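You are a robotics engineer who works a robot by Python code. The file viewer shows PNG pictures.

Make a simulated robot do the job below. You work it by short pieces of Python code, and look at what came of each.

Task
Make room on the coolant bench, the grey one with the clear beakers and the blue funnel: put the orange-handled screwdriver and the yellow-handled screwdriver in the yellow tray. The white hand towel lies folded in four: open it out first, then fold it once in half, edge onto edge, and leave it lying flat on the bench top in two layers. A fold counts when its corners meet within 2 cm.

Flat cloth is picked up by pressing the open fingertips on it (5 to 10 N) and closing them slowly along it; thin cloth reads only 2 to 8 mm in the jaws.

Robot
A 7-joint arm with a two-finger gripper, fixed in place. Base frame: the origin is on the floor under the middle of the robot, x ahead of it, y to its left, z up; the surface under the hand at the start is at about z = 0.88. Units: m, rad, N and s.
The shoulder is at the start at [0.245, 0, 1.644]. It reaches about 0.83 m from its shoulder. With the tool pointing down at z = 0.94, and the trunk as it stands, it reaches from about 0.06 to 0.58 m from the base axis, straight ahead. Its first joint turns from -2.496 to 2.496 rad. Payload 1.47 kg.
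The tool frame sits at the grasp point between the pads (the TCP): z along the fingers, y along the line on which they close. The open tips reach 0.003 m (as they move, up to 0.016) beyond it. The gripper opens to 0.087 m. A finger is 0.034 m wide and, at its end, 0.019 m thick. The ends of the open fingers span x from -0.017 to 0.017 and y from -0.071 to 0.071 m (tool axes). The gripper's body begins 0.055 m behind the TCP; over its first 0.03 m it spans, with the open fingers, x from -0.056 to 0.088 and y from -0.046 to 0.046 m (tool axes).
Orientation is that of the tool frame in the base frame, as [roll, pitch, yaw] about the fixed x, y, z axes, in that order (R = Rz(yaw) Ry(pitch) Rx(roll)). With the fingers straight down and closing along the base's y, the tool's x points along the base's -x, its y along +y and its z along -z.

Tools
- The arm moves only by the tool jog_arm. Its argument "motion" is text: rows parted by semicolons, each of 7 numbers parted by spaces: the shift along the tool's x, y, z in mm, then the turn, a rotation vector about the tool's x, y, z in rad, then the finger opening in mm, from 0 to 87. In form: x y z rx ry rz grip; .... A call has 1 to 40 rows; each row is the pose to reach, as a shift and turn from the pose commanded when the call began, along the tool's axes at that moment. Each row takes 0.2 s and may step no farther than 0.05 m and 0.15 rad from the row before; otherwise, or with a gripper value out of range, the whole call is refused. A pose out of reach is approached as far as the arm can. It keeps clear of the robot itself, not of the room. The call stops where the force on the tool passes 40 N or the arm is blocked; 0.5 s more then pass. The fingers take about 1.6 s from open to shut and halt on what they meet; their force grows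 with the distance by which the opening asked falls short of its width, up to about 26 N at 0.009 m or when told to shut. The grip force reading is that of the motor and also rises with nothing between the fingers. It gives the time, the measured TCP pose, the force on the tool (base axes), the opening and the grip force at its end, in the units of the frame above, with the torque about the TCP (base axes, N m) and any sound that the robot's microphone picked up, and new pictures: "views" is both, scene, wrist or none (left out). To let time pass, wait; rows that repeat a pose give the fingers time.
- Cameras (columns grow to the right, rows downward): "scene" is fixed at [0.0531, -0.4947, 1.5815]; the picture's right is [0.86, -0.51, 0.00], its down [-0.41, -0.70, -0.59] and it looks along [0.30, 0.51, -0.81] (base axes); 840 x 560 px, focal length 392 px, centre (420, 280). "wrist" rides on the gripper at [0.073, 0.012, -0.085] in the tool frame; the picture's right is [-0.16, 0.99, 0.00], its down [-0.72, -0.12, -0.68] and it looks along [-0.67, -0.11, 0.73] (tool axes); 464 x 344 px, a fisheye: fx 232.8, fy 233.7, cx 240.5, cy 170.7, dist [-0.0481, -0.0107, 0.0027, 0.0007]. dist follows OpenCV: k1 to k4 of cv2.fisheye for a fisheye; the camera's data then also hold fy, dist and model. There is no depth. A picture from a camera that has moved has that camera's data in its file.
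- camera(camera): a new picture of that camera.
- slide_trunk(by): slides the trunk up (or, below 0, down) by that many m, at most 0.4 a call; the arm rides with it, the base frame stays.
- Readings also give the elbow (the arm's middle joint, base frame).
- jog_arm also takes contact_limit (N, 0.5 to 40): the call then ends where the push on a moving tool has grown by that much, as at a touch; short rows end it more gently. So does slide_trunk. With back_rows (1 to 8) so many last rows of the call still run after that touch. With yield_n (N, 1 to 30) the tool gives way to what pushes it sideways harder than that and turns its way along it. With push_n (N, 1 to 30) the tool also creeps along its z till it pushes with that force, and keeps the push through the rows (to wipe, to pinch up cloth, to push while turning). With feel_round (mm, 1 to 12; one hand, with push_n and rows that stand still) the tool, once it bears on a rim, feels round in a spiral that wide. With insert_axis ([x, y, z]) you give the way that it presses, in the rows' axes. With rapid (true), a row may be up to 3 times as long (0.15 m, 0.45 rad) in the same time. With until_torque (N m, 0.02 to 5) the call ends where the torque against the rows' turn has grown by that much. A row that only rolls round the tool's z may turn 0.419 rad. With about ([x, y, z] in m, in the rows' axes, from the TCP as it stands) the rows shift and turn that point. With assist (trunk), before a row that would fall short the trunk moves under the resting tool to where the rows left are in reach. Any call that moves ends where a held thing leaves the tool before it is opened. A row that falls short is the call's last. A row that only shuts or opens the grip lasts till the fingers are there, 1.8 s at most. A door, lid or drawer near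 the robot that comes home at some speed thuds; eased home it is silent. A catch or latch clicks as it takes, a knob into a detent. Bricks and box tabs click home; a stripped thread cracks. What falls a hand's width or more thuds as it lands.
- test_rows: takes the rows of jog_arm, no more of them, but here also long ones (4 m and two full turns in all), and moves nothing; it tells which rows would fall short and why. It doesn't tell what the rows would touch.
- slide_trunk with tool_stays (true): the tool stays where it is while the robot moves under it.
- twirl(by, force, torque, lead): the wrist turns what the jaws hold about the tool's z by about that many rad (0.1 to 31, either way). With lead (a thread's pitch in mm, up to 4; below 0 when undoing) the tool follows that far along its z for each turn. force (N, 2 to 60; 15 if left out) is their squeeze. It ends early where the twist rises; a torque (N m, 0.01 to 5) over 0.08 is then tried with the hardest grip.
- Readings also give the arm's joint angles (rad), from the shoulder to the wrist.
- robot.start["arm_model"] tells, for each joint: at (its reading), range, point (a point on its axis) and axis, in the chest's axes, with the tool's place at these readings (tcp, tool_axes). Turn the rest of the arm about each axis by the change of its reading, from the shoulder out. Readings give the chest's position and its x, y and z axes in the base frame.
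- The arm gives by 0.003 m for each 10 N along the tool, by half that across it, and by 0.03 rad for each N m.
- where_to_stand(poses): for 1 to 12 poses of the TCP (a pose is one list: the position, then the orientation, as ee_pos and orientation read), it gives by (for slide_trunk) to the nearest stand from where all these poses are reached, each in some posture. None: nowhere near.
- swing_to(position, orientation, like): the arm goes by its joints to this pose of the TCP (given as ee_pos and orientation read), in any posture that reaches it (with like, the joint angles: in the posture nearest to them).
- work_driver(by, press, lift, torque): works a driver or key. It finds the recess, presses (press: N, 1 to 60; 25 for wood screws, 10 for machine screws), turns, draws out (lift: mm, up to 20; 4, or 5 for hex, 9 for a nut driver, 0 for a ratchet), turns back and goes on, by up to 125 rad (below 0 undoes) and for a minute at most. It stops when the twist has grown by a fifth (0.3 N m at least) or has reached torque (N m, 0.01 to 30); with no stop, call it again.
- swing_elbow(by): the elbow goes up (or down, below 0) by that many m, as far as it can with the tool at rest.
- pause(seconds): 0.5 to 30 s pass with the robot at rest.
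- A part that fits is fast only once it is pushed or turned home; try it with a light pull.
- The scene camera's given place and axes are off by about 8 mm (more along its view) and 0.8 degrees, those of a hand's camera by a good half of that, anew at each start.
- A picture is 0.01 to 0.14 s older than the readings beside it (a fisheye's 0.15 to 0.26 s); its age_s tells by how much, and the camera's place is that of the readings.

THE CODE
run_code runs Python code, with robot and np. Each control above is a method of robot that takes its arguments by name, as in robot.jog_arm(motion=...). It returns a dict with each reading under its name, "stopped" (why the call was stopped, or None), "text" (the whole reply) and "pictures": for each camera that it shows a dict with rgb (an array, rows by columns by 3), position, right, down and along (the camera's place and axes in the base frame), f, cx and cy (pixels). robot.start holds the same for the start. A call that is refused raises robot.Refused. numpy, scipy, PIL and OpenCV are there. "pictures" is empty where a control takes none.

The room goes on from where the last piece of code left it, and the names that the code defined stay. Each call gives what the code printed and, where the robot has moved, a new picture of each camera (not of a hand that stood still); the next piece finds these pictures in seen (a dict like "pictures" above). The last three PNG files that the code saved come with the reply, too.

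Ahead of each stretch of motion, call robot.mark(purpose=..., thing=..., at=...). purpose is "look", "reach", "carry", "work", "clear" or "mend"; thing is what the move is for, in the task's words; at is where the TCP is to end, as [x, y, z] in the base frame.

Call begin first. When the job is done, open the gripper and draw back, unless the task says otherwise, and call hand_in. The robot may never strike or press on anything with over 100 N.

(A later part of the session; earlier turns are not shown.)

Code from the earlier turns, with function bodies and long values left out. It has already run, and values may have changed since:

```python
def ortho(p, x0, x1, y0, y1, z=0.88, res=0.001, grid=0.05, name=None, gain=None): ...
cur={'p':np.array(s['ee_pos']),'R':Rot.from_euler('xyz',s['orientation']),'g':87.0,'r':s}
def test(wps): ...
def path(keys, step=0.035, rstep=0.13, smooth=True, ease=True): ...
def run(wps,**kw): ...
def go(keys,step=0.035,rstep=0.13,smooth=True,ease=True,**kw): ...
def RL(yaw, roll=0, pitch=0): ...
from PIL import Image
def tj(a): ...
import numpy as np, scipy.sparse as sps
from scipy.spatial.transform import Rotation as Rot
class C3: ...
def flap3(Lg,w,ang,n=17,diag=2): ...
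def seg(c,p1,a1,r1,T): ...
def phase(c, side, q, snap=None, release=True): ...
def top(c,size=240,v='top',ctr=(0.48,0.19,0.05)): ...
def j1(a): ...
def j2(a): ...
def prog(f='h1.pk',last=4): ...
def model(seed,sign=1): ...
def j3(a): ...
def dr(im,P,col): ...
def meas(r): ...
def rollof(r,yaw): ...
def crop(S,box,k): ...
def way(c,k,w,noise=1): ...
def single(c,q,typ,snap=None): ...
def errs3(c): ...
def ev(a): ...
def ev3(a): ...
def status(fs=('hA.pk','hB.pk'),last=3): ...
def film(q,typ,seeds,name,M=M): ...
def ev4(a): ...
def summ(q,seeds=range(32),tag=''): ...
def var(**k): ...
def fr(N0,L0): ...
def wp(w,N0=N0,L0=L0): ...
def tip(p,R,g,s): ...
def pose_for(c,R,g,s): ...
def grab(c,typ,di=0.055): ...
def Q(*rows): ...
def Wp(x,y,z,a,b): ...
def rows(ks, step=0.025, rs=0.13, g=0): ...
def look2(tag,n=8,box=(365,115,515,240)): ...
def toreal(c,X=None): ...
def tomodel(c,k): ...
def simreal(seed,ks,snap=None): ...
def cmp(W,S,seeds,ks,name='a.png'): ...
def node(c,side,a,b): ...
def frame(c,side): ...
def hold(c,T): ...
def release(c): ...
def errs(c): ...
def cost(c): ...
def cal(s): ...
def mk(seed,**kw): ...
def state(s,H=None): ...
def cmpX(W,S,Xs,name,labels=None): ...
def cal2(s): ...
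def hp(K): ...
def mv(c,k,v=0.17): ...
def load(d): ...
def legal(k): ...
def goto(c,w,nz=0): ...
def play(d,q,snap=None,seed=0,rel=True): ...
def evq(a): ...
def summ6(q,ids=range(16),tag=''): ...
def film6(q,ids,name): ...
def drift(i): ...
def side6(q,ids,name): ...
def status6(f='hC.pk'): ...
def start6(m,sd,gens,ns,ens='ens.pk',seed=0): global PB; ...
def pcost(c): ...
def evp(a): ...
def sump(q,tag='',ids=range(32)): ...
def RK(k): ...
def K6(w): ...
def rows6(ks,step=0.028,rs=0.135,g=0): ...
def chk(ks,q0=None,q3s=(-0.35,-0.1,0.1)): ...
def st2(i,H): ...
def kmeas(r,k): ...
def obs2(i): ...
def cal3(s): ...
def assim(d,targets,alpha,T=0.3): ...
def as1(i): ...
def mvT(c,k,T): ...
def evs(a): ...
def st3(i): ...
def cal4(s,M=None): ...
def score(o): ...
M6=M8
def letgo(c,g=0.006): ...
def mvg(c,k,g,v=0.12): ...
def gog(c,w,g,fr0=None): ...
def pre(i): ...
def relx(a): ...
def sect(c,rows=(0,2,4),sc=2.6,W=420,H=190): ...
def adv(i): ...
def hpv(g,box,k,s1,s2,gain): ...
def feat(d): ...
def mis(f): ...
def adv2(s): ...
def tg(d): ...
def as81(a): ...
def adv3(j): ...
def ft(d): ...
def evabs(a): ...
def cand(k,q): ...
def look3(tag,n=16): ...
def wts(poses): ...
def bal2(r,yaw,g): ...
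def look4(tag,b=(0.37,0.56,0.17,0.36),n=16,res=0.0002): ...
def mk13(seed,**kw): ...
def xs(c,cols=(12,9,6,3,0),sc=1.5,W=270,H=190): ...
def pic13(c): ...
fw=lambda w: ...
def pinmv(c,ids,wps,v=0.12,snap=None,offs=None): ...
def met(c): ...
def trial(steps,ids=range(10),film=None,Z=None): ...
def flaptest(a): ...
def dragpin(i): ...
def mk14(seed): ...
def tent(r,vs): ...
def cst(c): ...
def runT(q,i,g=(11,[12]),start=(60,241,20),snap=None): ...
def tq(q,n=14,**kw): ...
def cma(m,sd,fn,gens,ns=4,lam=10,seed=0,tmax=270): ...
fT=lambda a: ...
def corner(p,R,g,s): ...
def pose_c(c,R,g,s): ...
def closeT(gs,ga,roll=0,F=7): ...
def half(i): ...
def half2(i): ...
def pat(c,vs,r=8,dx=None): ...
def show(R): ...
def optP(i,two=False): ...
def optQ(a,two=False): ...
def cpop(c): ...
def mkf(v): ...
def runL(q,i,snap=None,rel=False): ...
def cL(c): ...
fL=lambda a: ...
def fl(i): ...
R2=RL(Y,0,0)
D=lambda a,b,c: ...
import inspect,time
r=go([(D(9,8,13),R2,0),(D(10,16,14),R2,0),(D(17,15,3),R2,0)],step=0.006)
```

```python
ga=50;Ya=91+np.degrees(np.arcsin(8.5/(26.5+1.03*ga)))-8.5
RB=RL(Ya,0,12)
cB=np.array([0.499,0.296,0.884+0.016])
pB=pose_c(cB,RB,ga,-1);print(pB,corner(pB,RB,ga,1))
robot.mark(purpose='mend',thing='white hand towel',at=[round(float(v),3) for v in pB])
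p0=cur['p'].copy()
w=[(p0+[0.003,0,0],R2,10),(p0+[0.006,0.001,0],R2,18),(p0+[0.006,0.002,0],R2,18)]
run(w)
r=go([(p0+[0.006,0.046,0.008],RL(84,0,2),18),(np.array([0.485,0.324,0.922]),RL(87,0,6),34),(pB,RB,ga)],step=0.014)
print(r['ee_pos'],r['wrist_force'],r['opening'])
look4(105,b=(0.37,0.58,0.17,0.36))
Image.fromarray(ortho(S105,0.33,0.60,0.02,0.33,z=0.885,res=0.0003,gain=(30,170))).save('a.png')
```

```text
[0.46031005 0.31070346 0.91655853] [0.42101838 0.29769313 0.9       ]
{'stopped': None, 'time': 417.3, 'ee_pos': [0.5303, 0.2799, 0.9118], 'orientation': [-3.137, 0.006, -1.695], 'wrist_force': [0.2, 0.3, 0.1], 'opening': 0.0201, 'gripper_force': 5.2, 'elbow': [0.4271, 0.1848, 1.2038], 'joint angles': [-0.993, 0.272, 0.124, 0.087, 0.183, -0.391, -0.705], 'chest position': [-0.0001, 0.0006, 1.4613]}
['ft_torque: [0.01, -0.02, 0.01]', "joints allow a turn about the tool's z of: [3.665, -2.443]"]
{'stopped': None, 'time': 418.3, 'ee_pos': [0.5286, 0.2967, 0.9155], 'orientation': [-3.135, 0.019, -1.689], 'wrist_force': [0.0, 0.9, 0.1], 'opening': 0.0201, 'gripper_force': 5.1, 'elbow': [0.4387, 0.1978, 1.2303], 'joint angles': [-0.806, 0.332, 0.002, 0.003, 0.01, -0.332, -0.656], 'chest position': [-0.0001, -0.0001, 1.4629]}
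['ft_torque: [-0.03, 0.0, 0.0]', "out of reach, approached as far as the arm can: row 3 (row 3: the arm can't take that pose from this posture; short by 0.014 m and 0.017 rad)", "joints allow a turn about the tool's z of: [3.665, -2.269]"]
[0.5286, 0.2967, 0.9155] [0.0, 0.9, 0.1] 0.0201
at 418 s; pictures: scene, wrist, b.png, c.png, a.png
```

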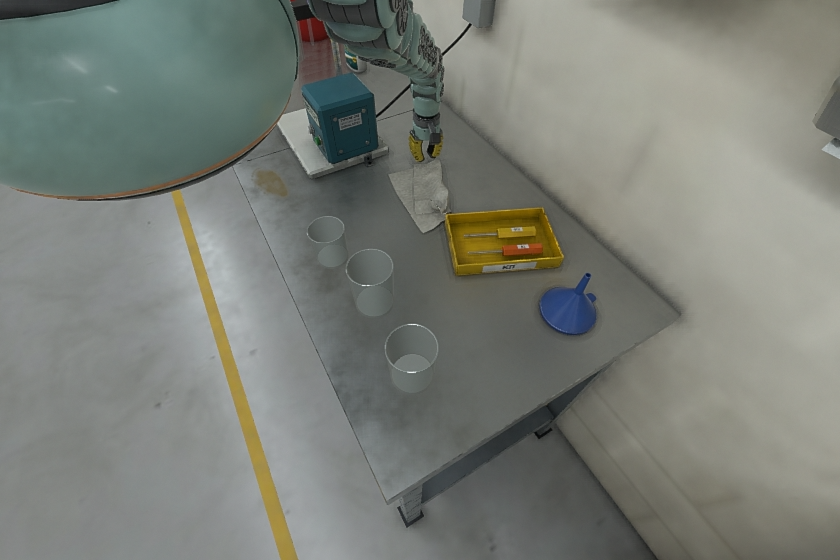

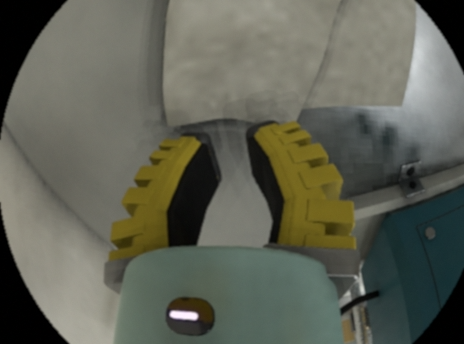

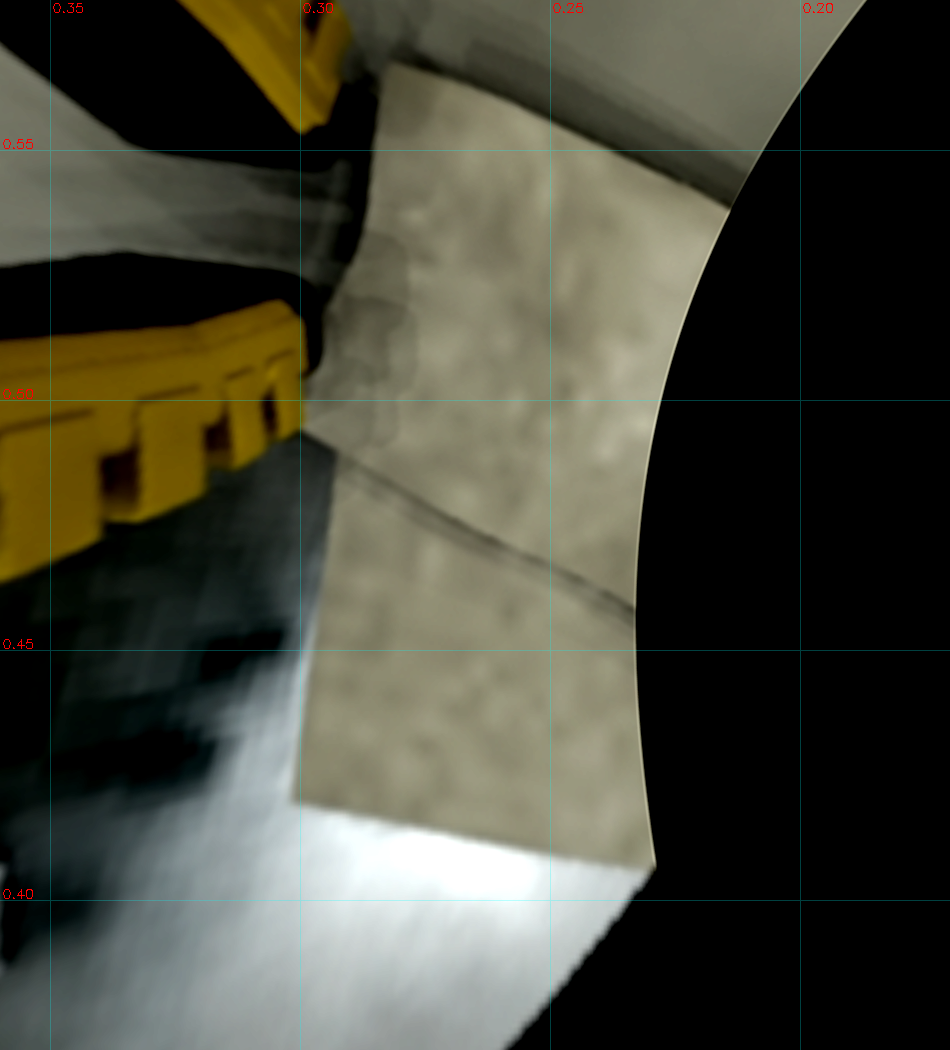

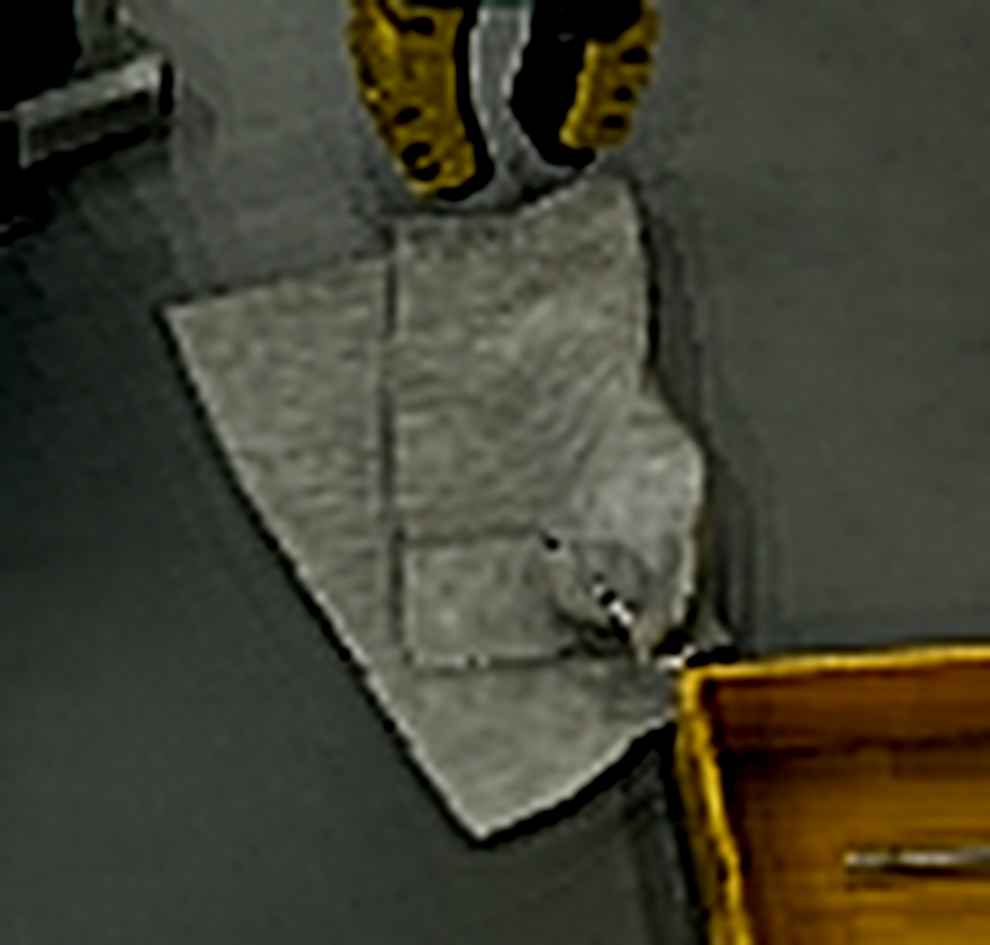

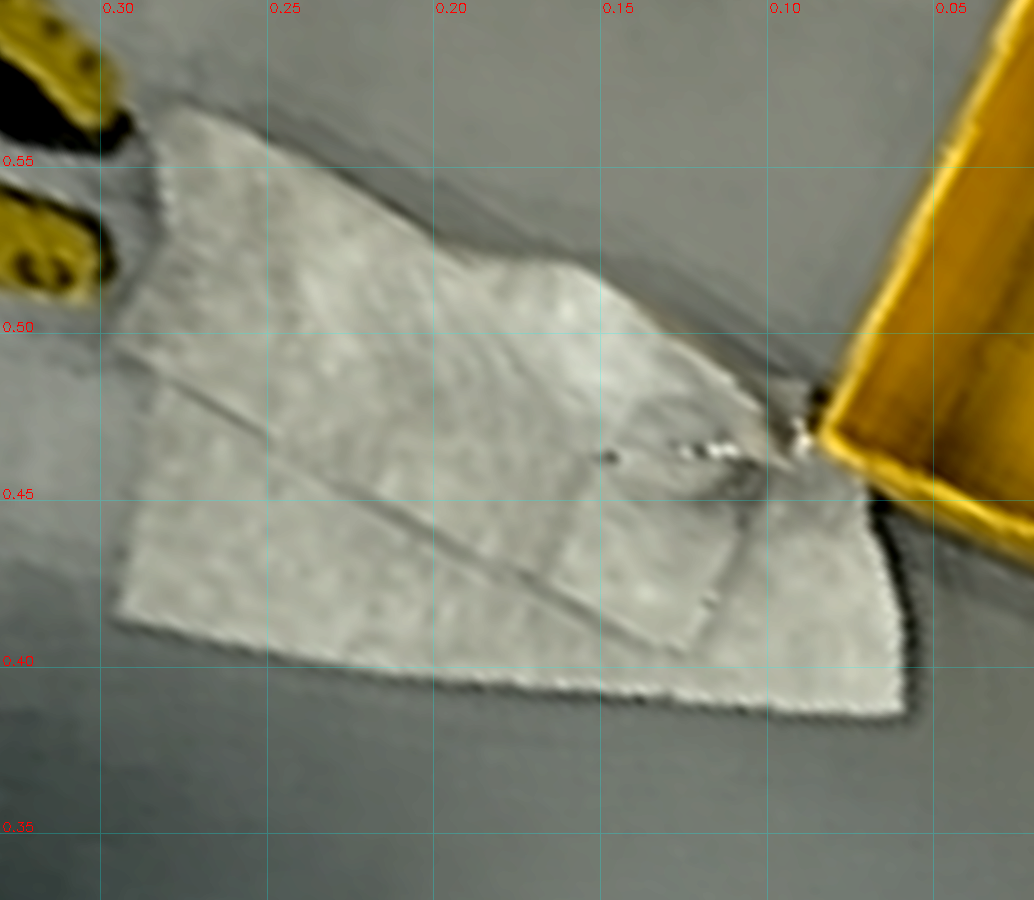

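```python
ga=57;Ya=91+np.degrees(np.arcsin(8.5/(26.5+1.03*ga)))-8.5
RB=RL(Ya,0,12)
cB=np.array([0.509,0.2905,0.884+0.010])
pB=pose_c(cB,RB,ga,-1);print(pB,corner(pB,RB,ga,1))
cur['p']=np.array(cur['r']['ee_pos']);cur['R']=Rot.from_euler('xyz',cur['r']['orientation']);cur['g']=18
w=path([(np.array([0.50,0.302,0.921]),RL(86,0,6),36),(pB,RB,ga)],step=0.014)
print(test(w))
```

```text
[0.46685379 0.30596443 0.90918776] [0.42383089 0.29313938 0.894     ]
every row is in reach
at 418 s; pictures: scene, wrist
```

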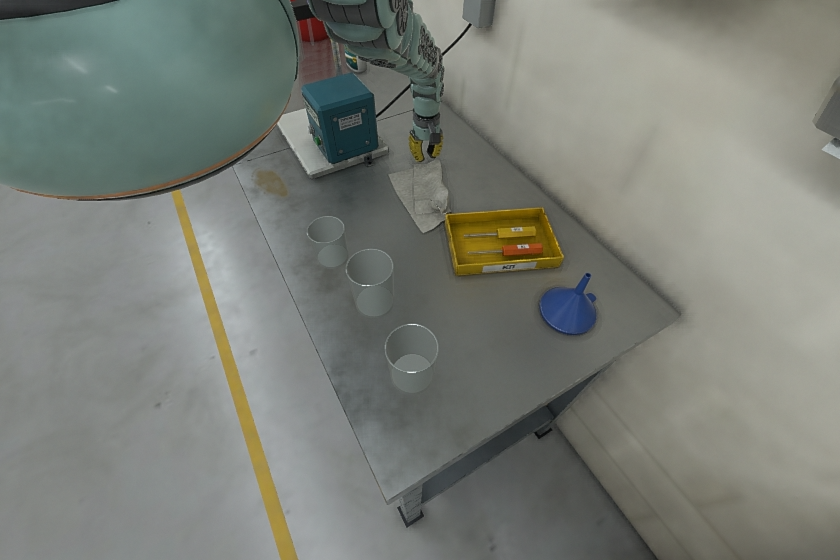

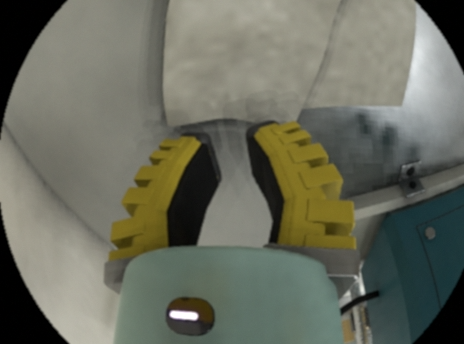

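```python
robot.mark(purpose='mend',thing='white hand towel',at=[round(float(v),3) for v in pB])
r=run(w)
Rm=Rot.from_euler('xyz',r['orientation'])
print(corner(r['ee_pos'],Rm,r['opening']*1000,-1),corner(r['ee_pos'],Rm,r['opening']*1000,1),r['opening'])
look4(106,b=(0.39,0.58,0.21,0.36))
```

```text
{'stopped': None, 'time': 420.3, 'ee_pos': [0.4681, 0.3056, 0.9094], 'orientation': [3.141, 0.213, -1.6], 'wrist_force': [-0.9, 1.6, -0.2], 'opening': 0.0589, 'gripper_force': 3.2, 'elbow': [0.4479, 0.2063, 1.265], 'joint angles': [-0.555, 0.445, -0.192, -0.25, 0.197, -0.061, -0.812], 'chest position': [-0.0003, -0.0004, 1.4613]}
['ft_torque: [0.0, 0.03, 0.02]', "joints allow a turn about the tool's z of: [4.538, -2.618]"]
[0.51124401 0.29015202 0.89455146] [0.42411387 0.29268634 0.89460196] 0.0589
at 420 s; pictures: scene, wrist, a.png, b.png, c.png
```

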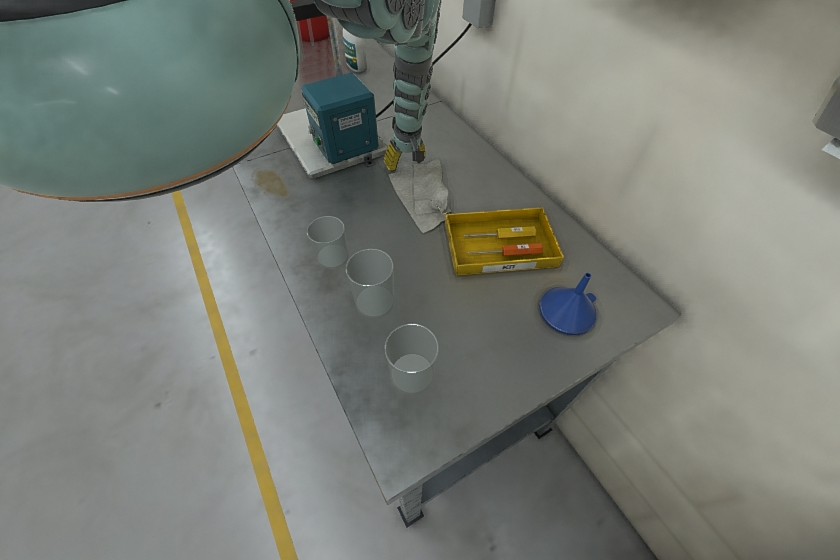

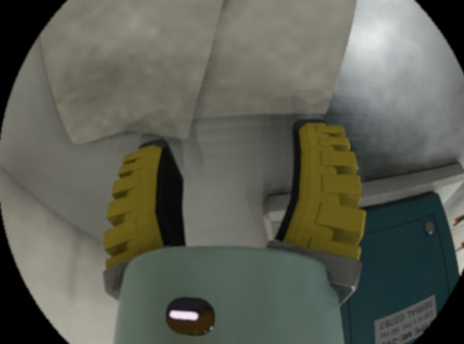

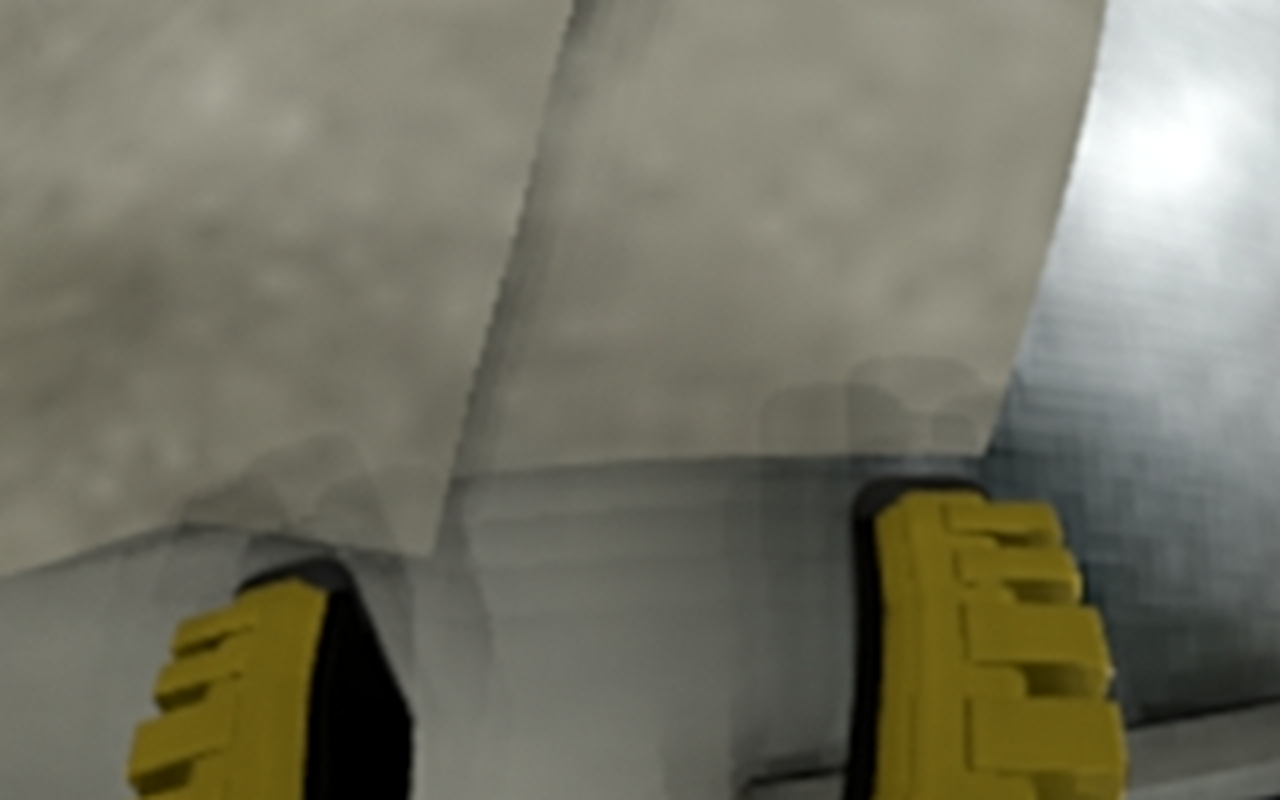

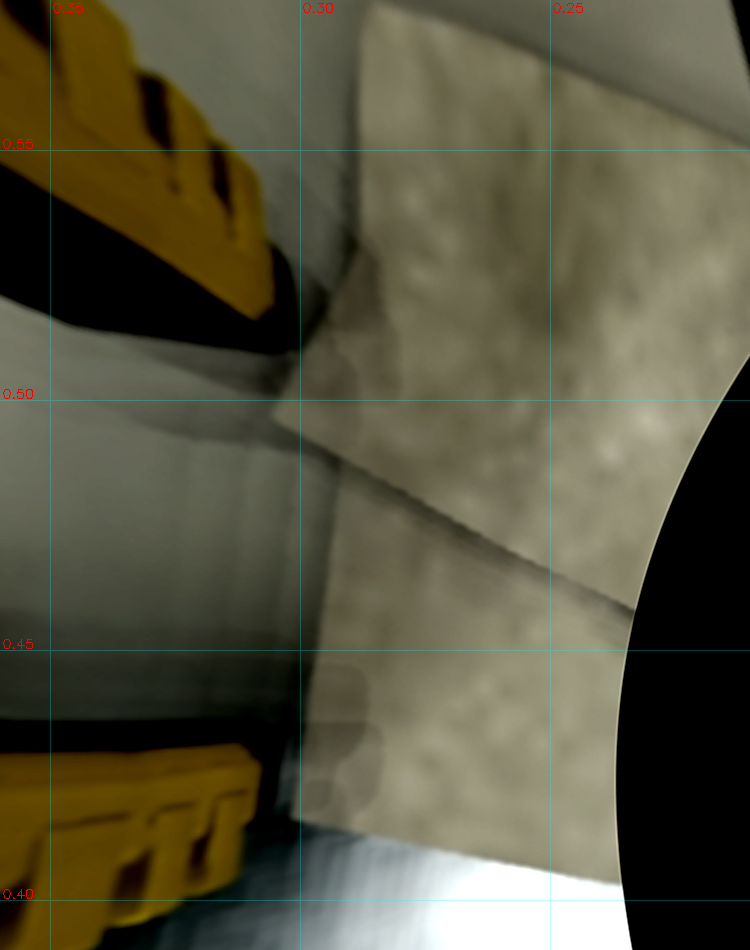

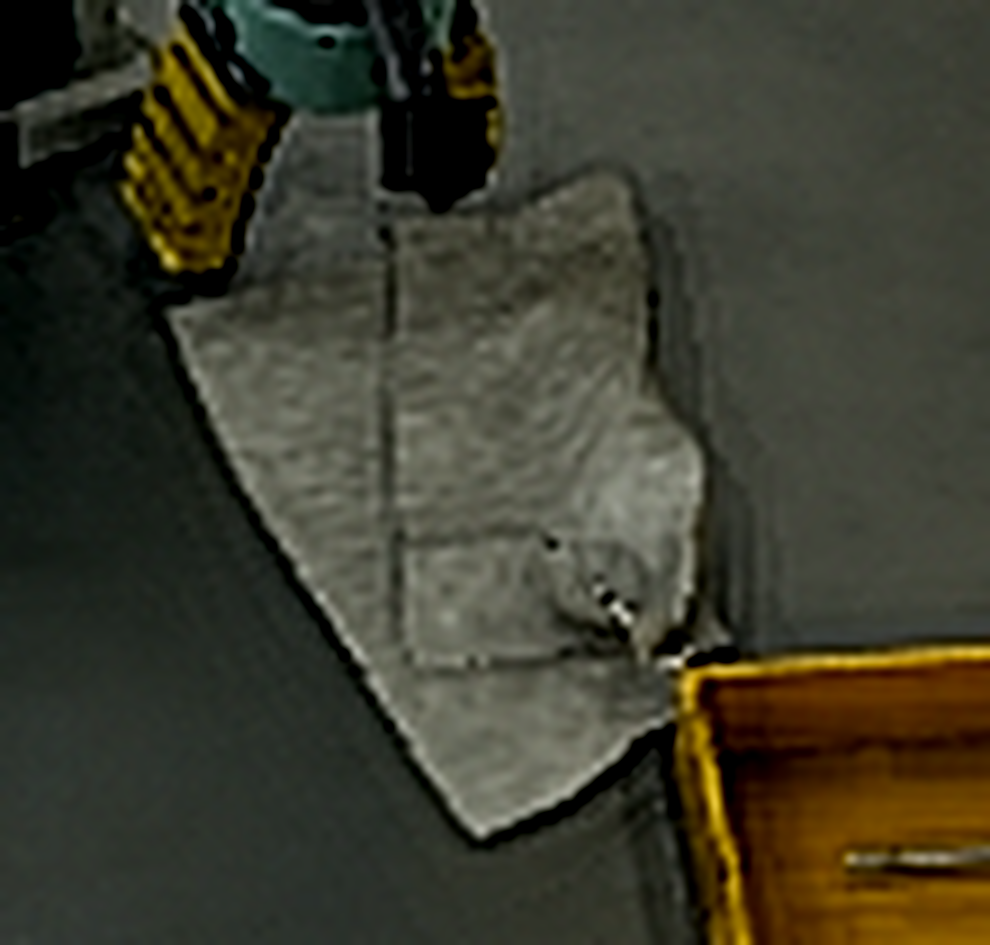

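```python
pT=pB+[-0.0065,-0.002,0]
robot.mark(purpose='work',thing='white hand towel',at=[round(float(v),3) for v in pT+[0,0,-0.012]])
r=run([(pT+[0.002,0,-0.002],RB,ga),(pT+[0,0,-0.005],RB,ga),(pT+[0,0,-0.008],RB,ga),(pT+[0,0,-0.011],RB,ga),(pT+[0,0,-0.014],RB,ga),(pT+[0,0,-0.017],RB,ga)],contact_limit=4)
Rm=Rot.from_euler('xyz',r['orientation'])
print(corner(r['ee_pos'],Rm,r['opening']*1000,-1),corner(r['ee_pos'],Rm,r['opening']*1000,1),r['opening'],bal2(r,Ya,ga),rollof(r,Ya))
look4(107,b=(0.39,0.58,0.21,0.36))
```

```text
{'stopped': "stopped in row 6: the force on the tool changed by as much as was asked; the commanded pose now lies on the row's line, as far along as the tool got", 'time': 422.0, 'ee_pos': [0.4622, 0.3029, 0.8978], 'orientation': [3.141, 0.212, -1.598], 'wrist_force': [-0.1, 0.1, 1.0], 'opening': 0.0589, 'gripper_force': 3.4, 'elbow': [0.4432, 0.207, 1.2537], 'joint angles': [-0.588, 0.429, -0.171, -0.239, 0.178, -0.059, -0.808], 'chest position': [-0.0003, -0.0004, 1.4612]}
['ft_torque: [0.0, -0.04, -0.02]', "joints allow a turn about the tool's z of: [4.538, -2.618]", "stopped in row 6: the force on the tool changed by as much as was asked; the commanded pose now lies on the row's line, as far along as the tool got"]
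[0.50537441 0.2875235  0.88296565] [0.41823938 0.2898836  0.88301616] 0.0589 (np.float64(1.0), np.float64(-41.2), np.float64(0.1), 'half span', 42.6) (np.float64(0.0794828245134805), np.float64(12.055706276369435))
at 422 s; pictures: scene, wrist, a.png, b.png, c.png
```

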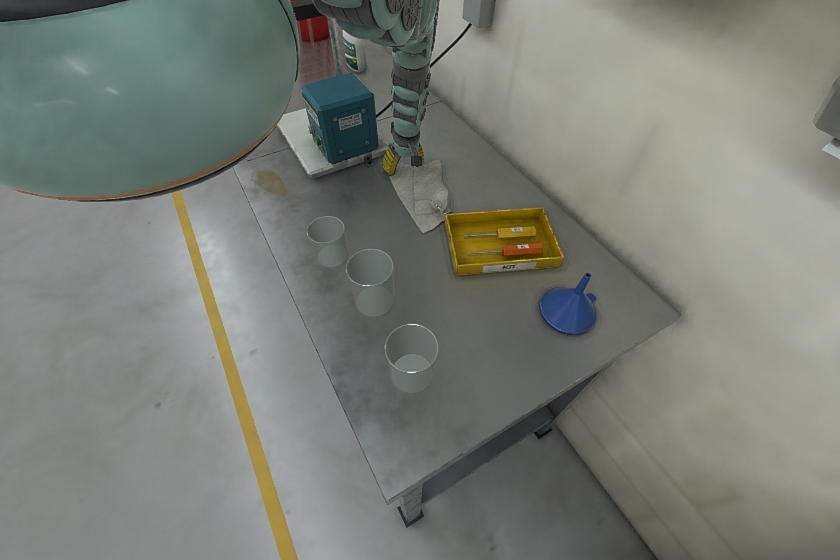

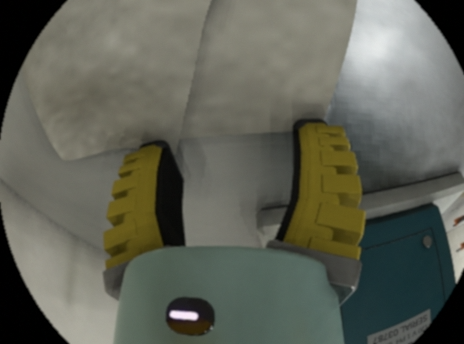

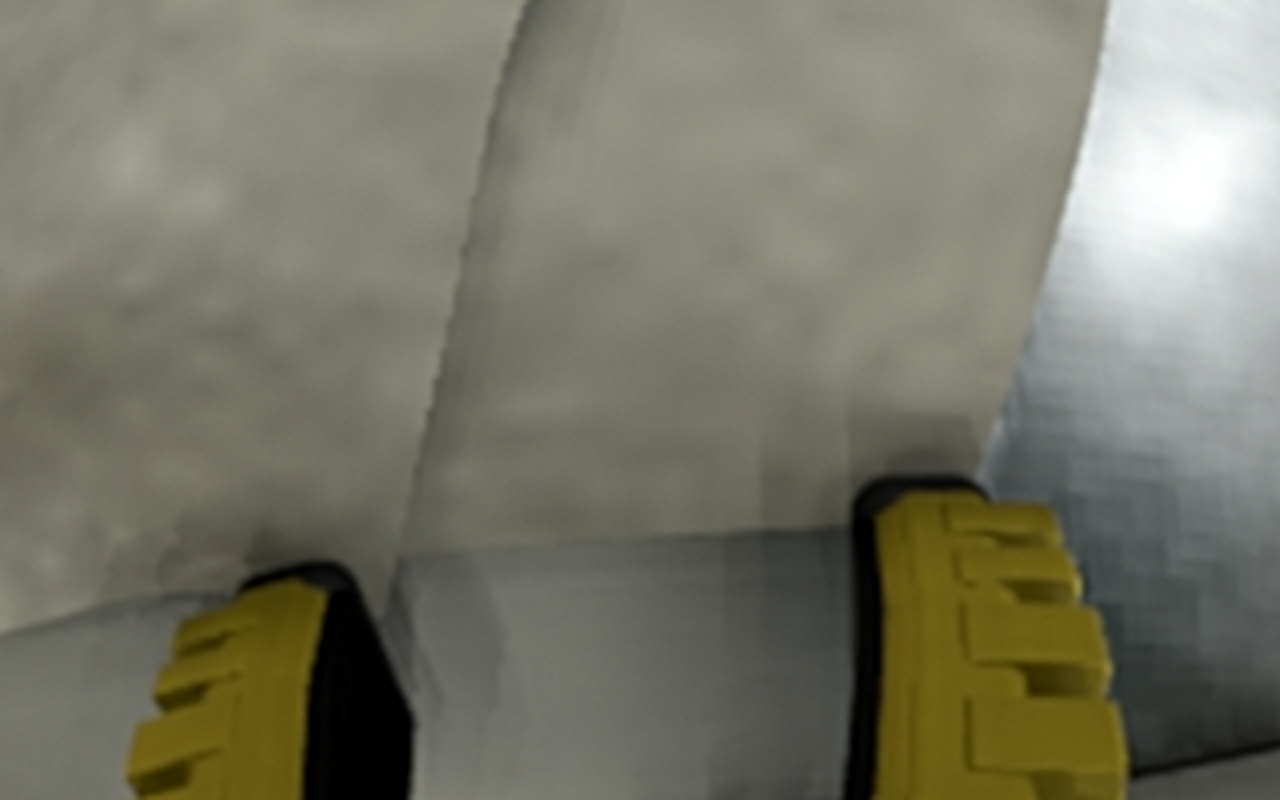

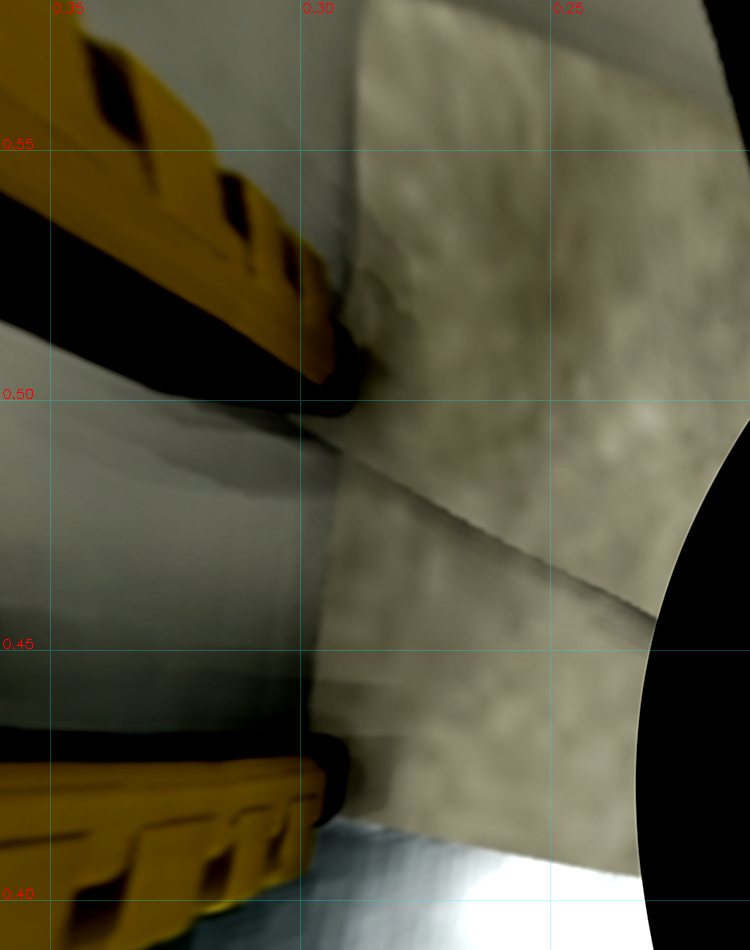

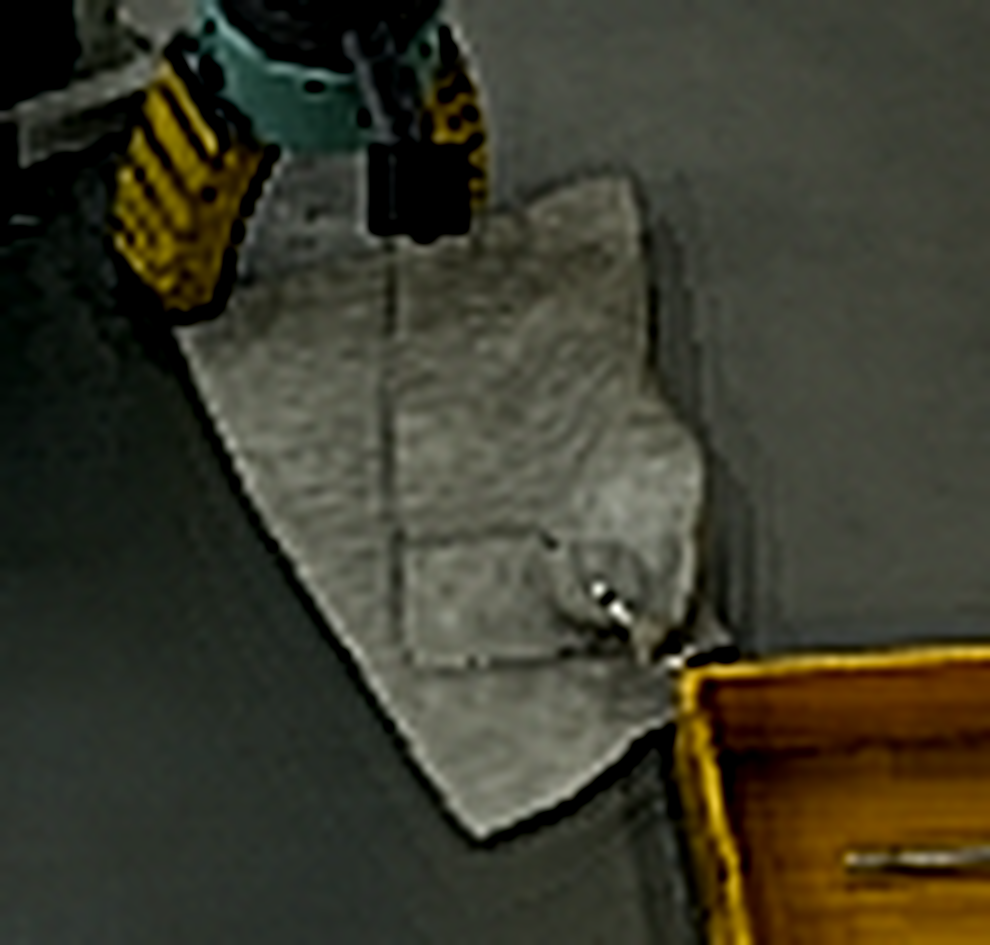

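```python
def closeU(gs,ga,Y0,off1,roll=0,F=7,base=82.5,roll0=None,drift=(0,0,0)):
    # front corner stays, rear corner runs along the edge; off = rear corner's outward offset from the front one (mm)
    p0=cur['p'].copy();sp=lambda g:26.5+1.03*g
    roll0=roll if roll0 is None else roll0
    cf=corner(p0,RL(Y0,roll0,12),ga,1);off0=sp(ga)*np.sin(np.radians(Y0-base));wps=[]
    gs=list(gs)+[gs[-1]];prev=[ga]+gs[:-1];n=len(gs)
    for i,(g,gl) in enumerate(zip(gs,prev)):
        f=min(1,(i+1)/2);off=off0+(off1-off0)*f
        Yk=base+np.degrees(np.arcsin(off/sp(gl)));Rk=RL(Yk,roll0+(roll-roll0)*f,12);wps.append((pose_c(cf+np.array(drift)*i/(n-1),Rk,gl,1),Rk,g))
    r=run(wps,push_n=F);print(bal2(r,Yk,gs[-1]),rollof(r,Yk),Yk);return r,Yk
robot.mark(purpose='work',thing='white hand towel',at=[0.456,0.304,0.898])
r,Yk=closeU([57,57,53,49,45],57,88.4,10.3,roll=0,F=7)
look4(108,b=(0.39,0.58,0.21,0.36))
```

```text
{'stopped': None, 'time': 423.9, 'ee_pos': [0.4584, 0.3059, 0.8983], 'orientation': [-3.139, 0.213, -1.561], 'wrist_force': [0.4, 0.0, 5.4], 'opening': 0.0469, 'gripper_force': 4.5, 'elbow': [0.44, 0.2087, 1.2552], 'joint angles': [-0.583, 0.431, -0.183, -0.243, 0.168, -0.056, -0.817], 'chest position': [-0.0, -0.0003, 1.4612]}
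['ft_torque: [0.0, -0.07, 0.01]', "joints allow a turn about the tool's z of: [4.538, -2.618]"]
(np.float64(5.4), np.float64(-11.9), np.float64(-0.4), 'half span', 36.4) (np.float64(-0.16266707135145103), np.float64(12.111707486120778)) 90.6280797842189
at 424 s; pictures: scene, wrist, a.png, b.png, c.png
```

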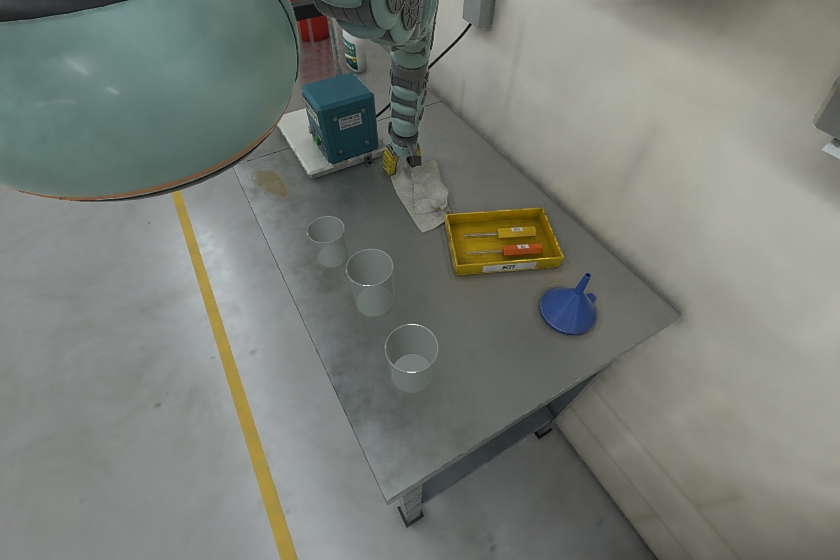

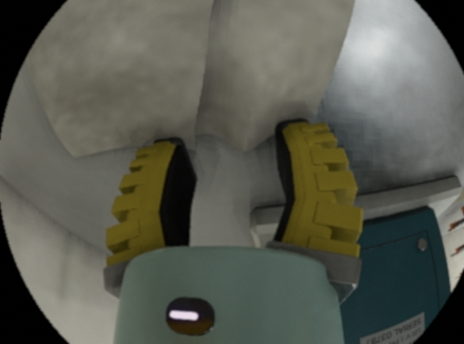

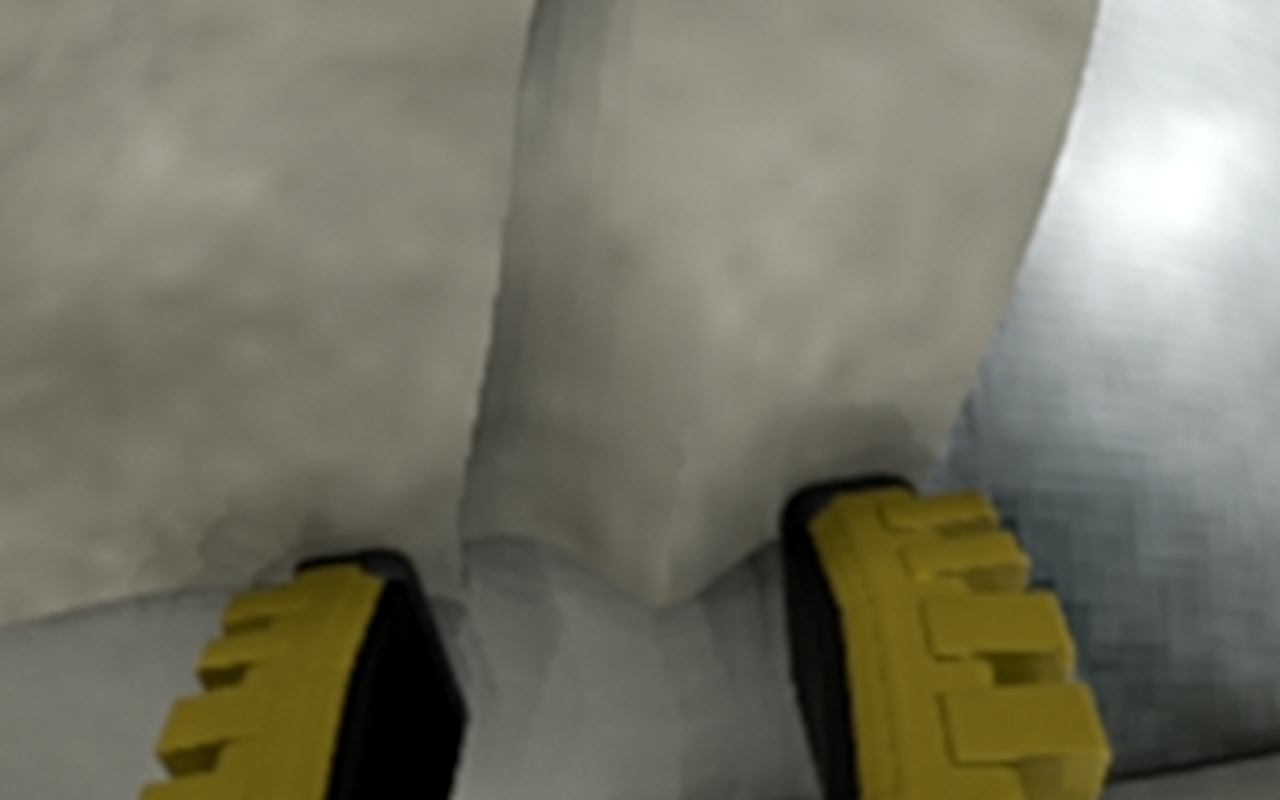

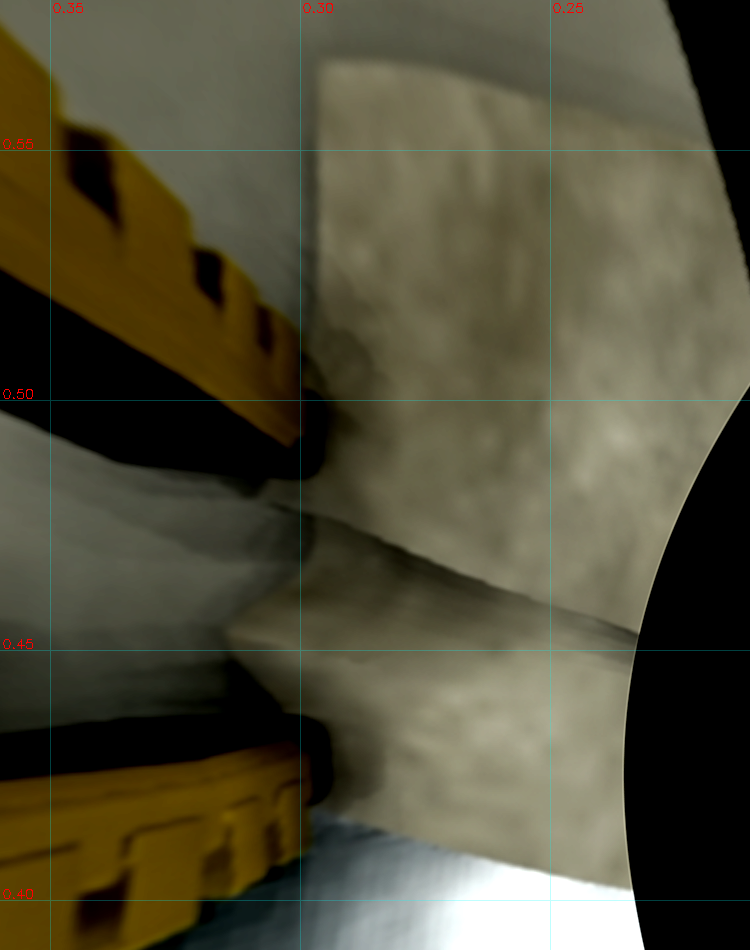

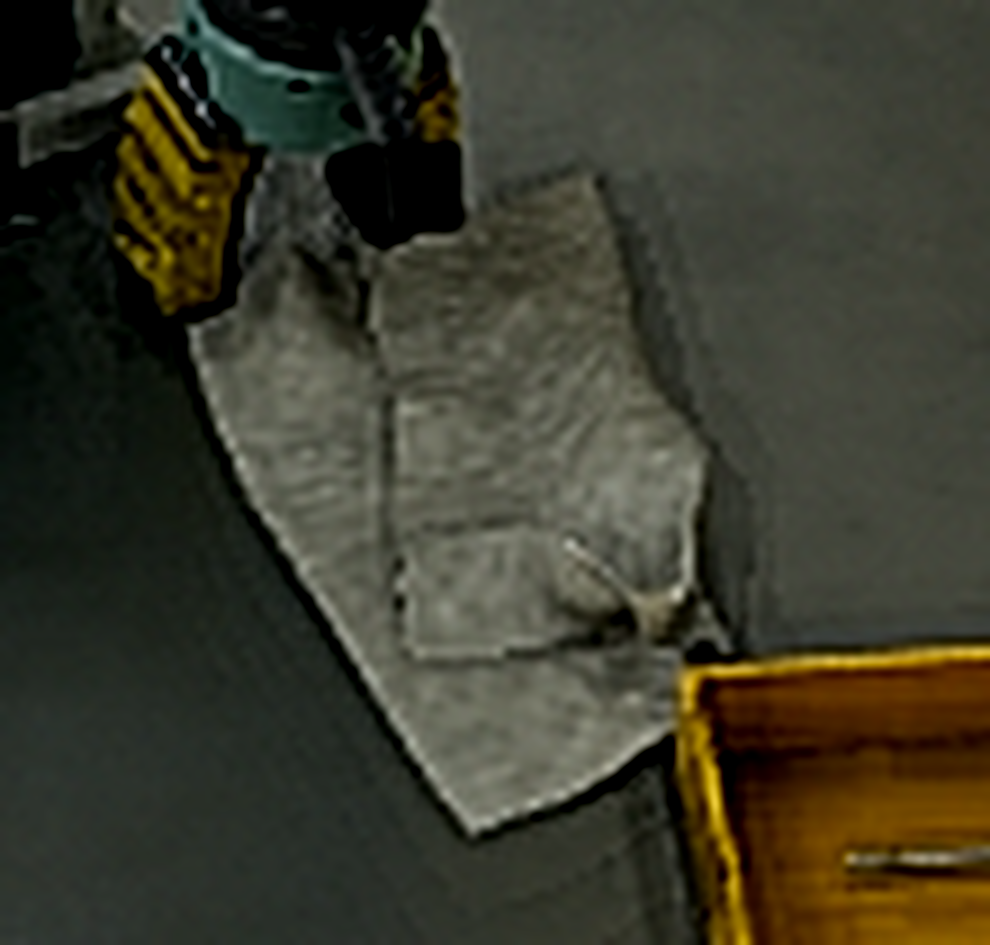

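```python
def stroke(gs,ga,Y0,Y1,pin,roll0=0,roll1=0,F=7,pitch=12,drift=(0,0,0),hold=1):
    p0=cur['p'].copy();cf=corner(p0,RL(Y0,roll0,pitch),ga,pin);wps=[]
    gs=list(gs)+[gs[-1]]*hold;prev=[ga]+gs[:-1]
    for g,gl in zip(gs,prev):
        f=(gl-ga)/(gs[-1]-ga);Yk=Y0+(Y1-Y0)*f;Rk=RL(Yk,roll0+(roll1-roll0)*f,pitch);wps.append((pose_c(cf+np.array(drift)*f,Rk,gl,pin),Rk,g))
    r=run(wps,push_n=F);print(bal2(r,Y1,gs[-1]),rollof(r,Y1));return r
robot.mark(purpose='mend',thing='white hand towel',at=[0.452,0.306,0.897])
r=stroke([49,53,56,59],45,90.6,90.6,-1,0,-0.3,F=7)
look4(109,b=(0.38,0.59,0.21,0.36))
```

```text
{'stopped': None, 'time': 426.1, 'ee_pos': [0.4495, 0.3065, 0.8978], 'orientation': [-3.137, 0.205, -1.557], 'wrist_force': [0.5, 0.3, 8.8], 'opening': 0.0604, 'gripper_force': 5.3, 'elbow': [0.4354, 0.2169, 1.2558], 'joint angles': [-0.62, 0.431, -0.176, -0.25, 0.168, -0.049, -0.798], 'chest position': [-0.0, -0.0002, 1.4613]}
['ft_torque: [-0.04, 0.08, -0.01]', "joints allow a turn about the tool's z of: [4.538, -2.793]"]
(np.float64(8.8), np.float64(9.8), np.float64(-0.5), 'half span', 43.6) (np.float64(-0.22436406753267768), np.float64(11.664226419859974))
at 426 s; pictures: scene, wrist, a.png, b.png, c.png
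```

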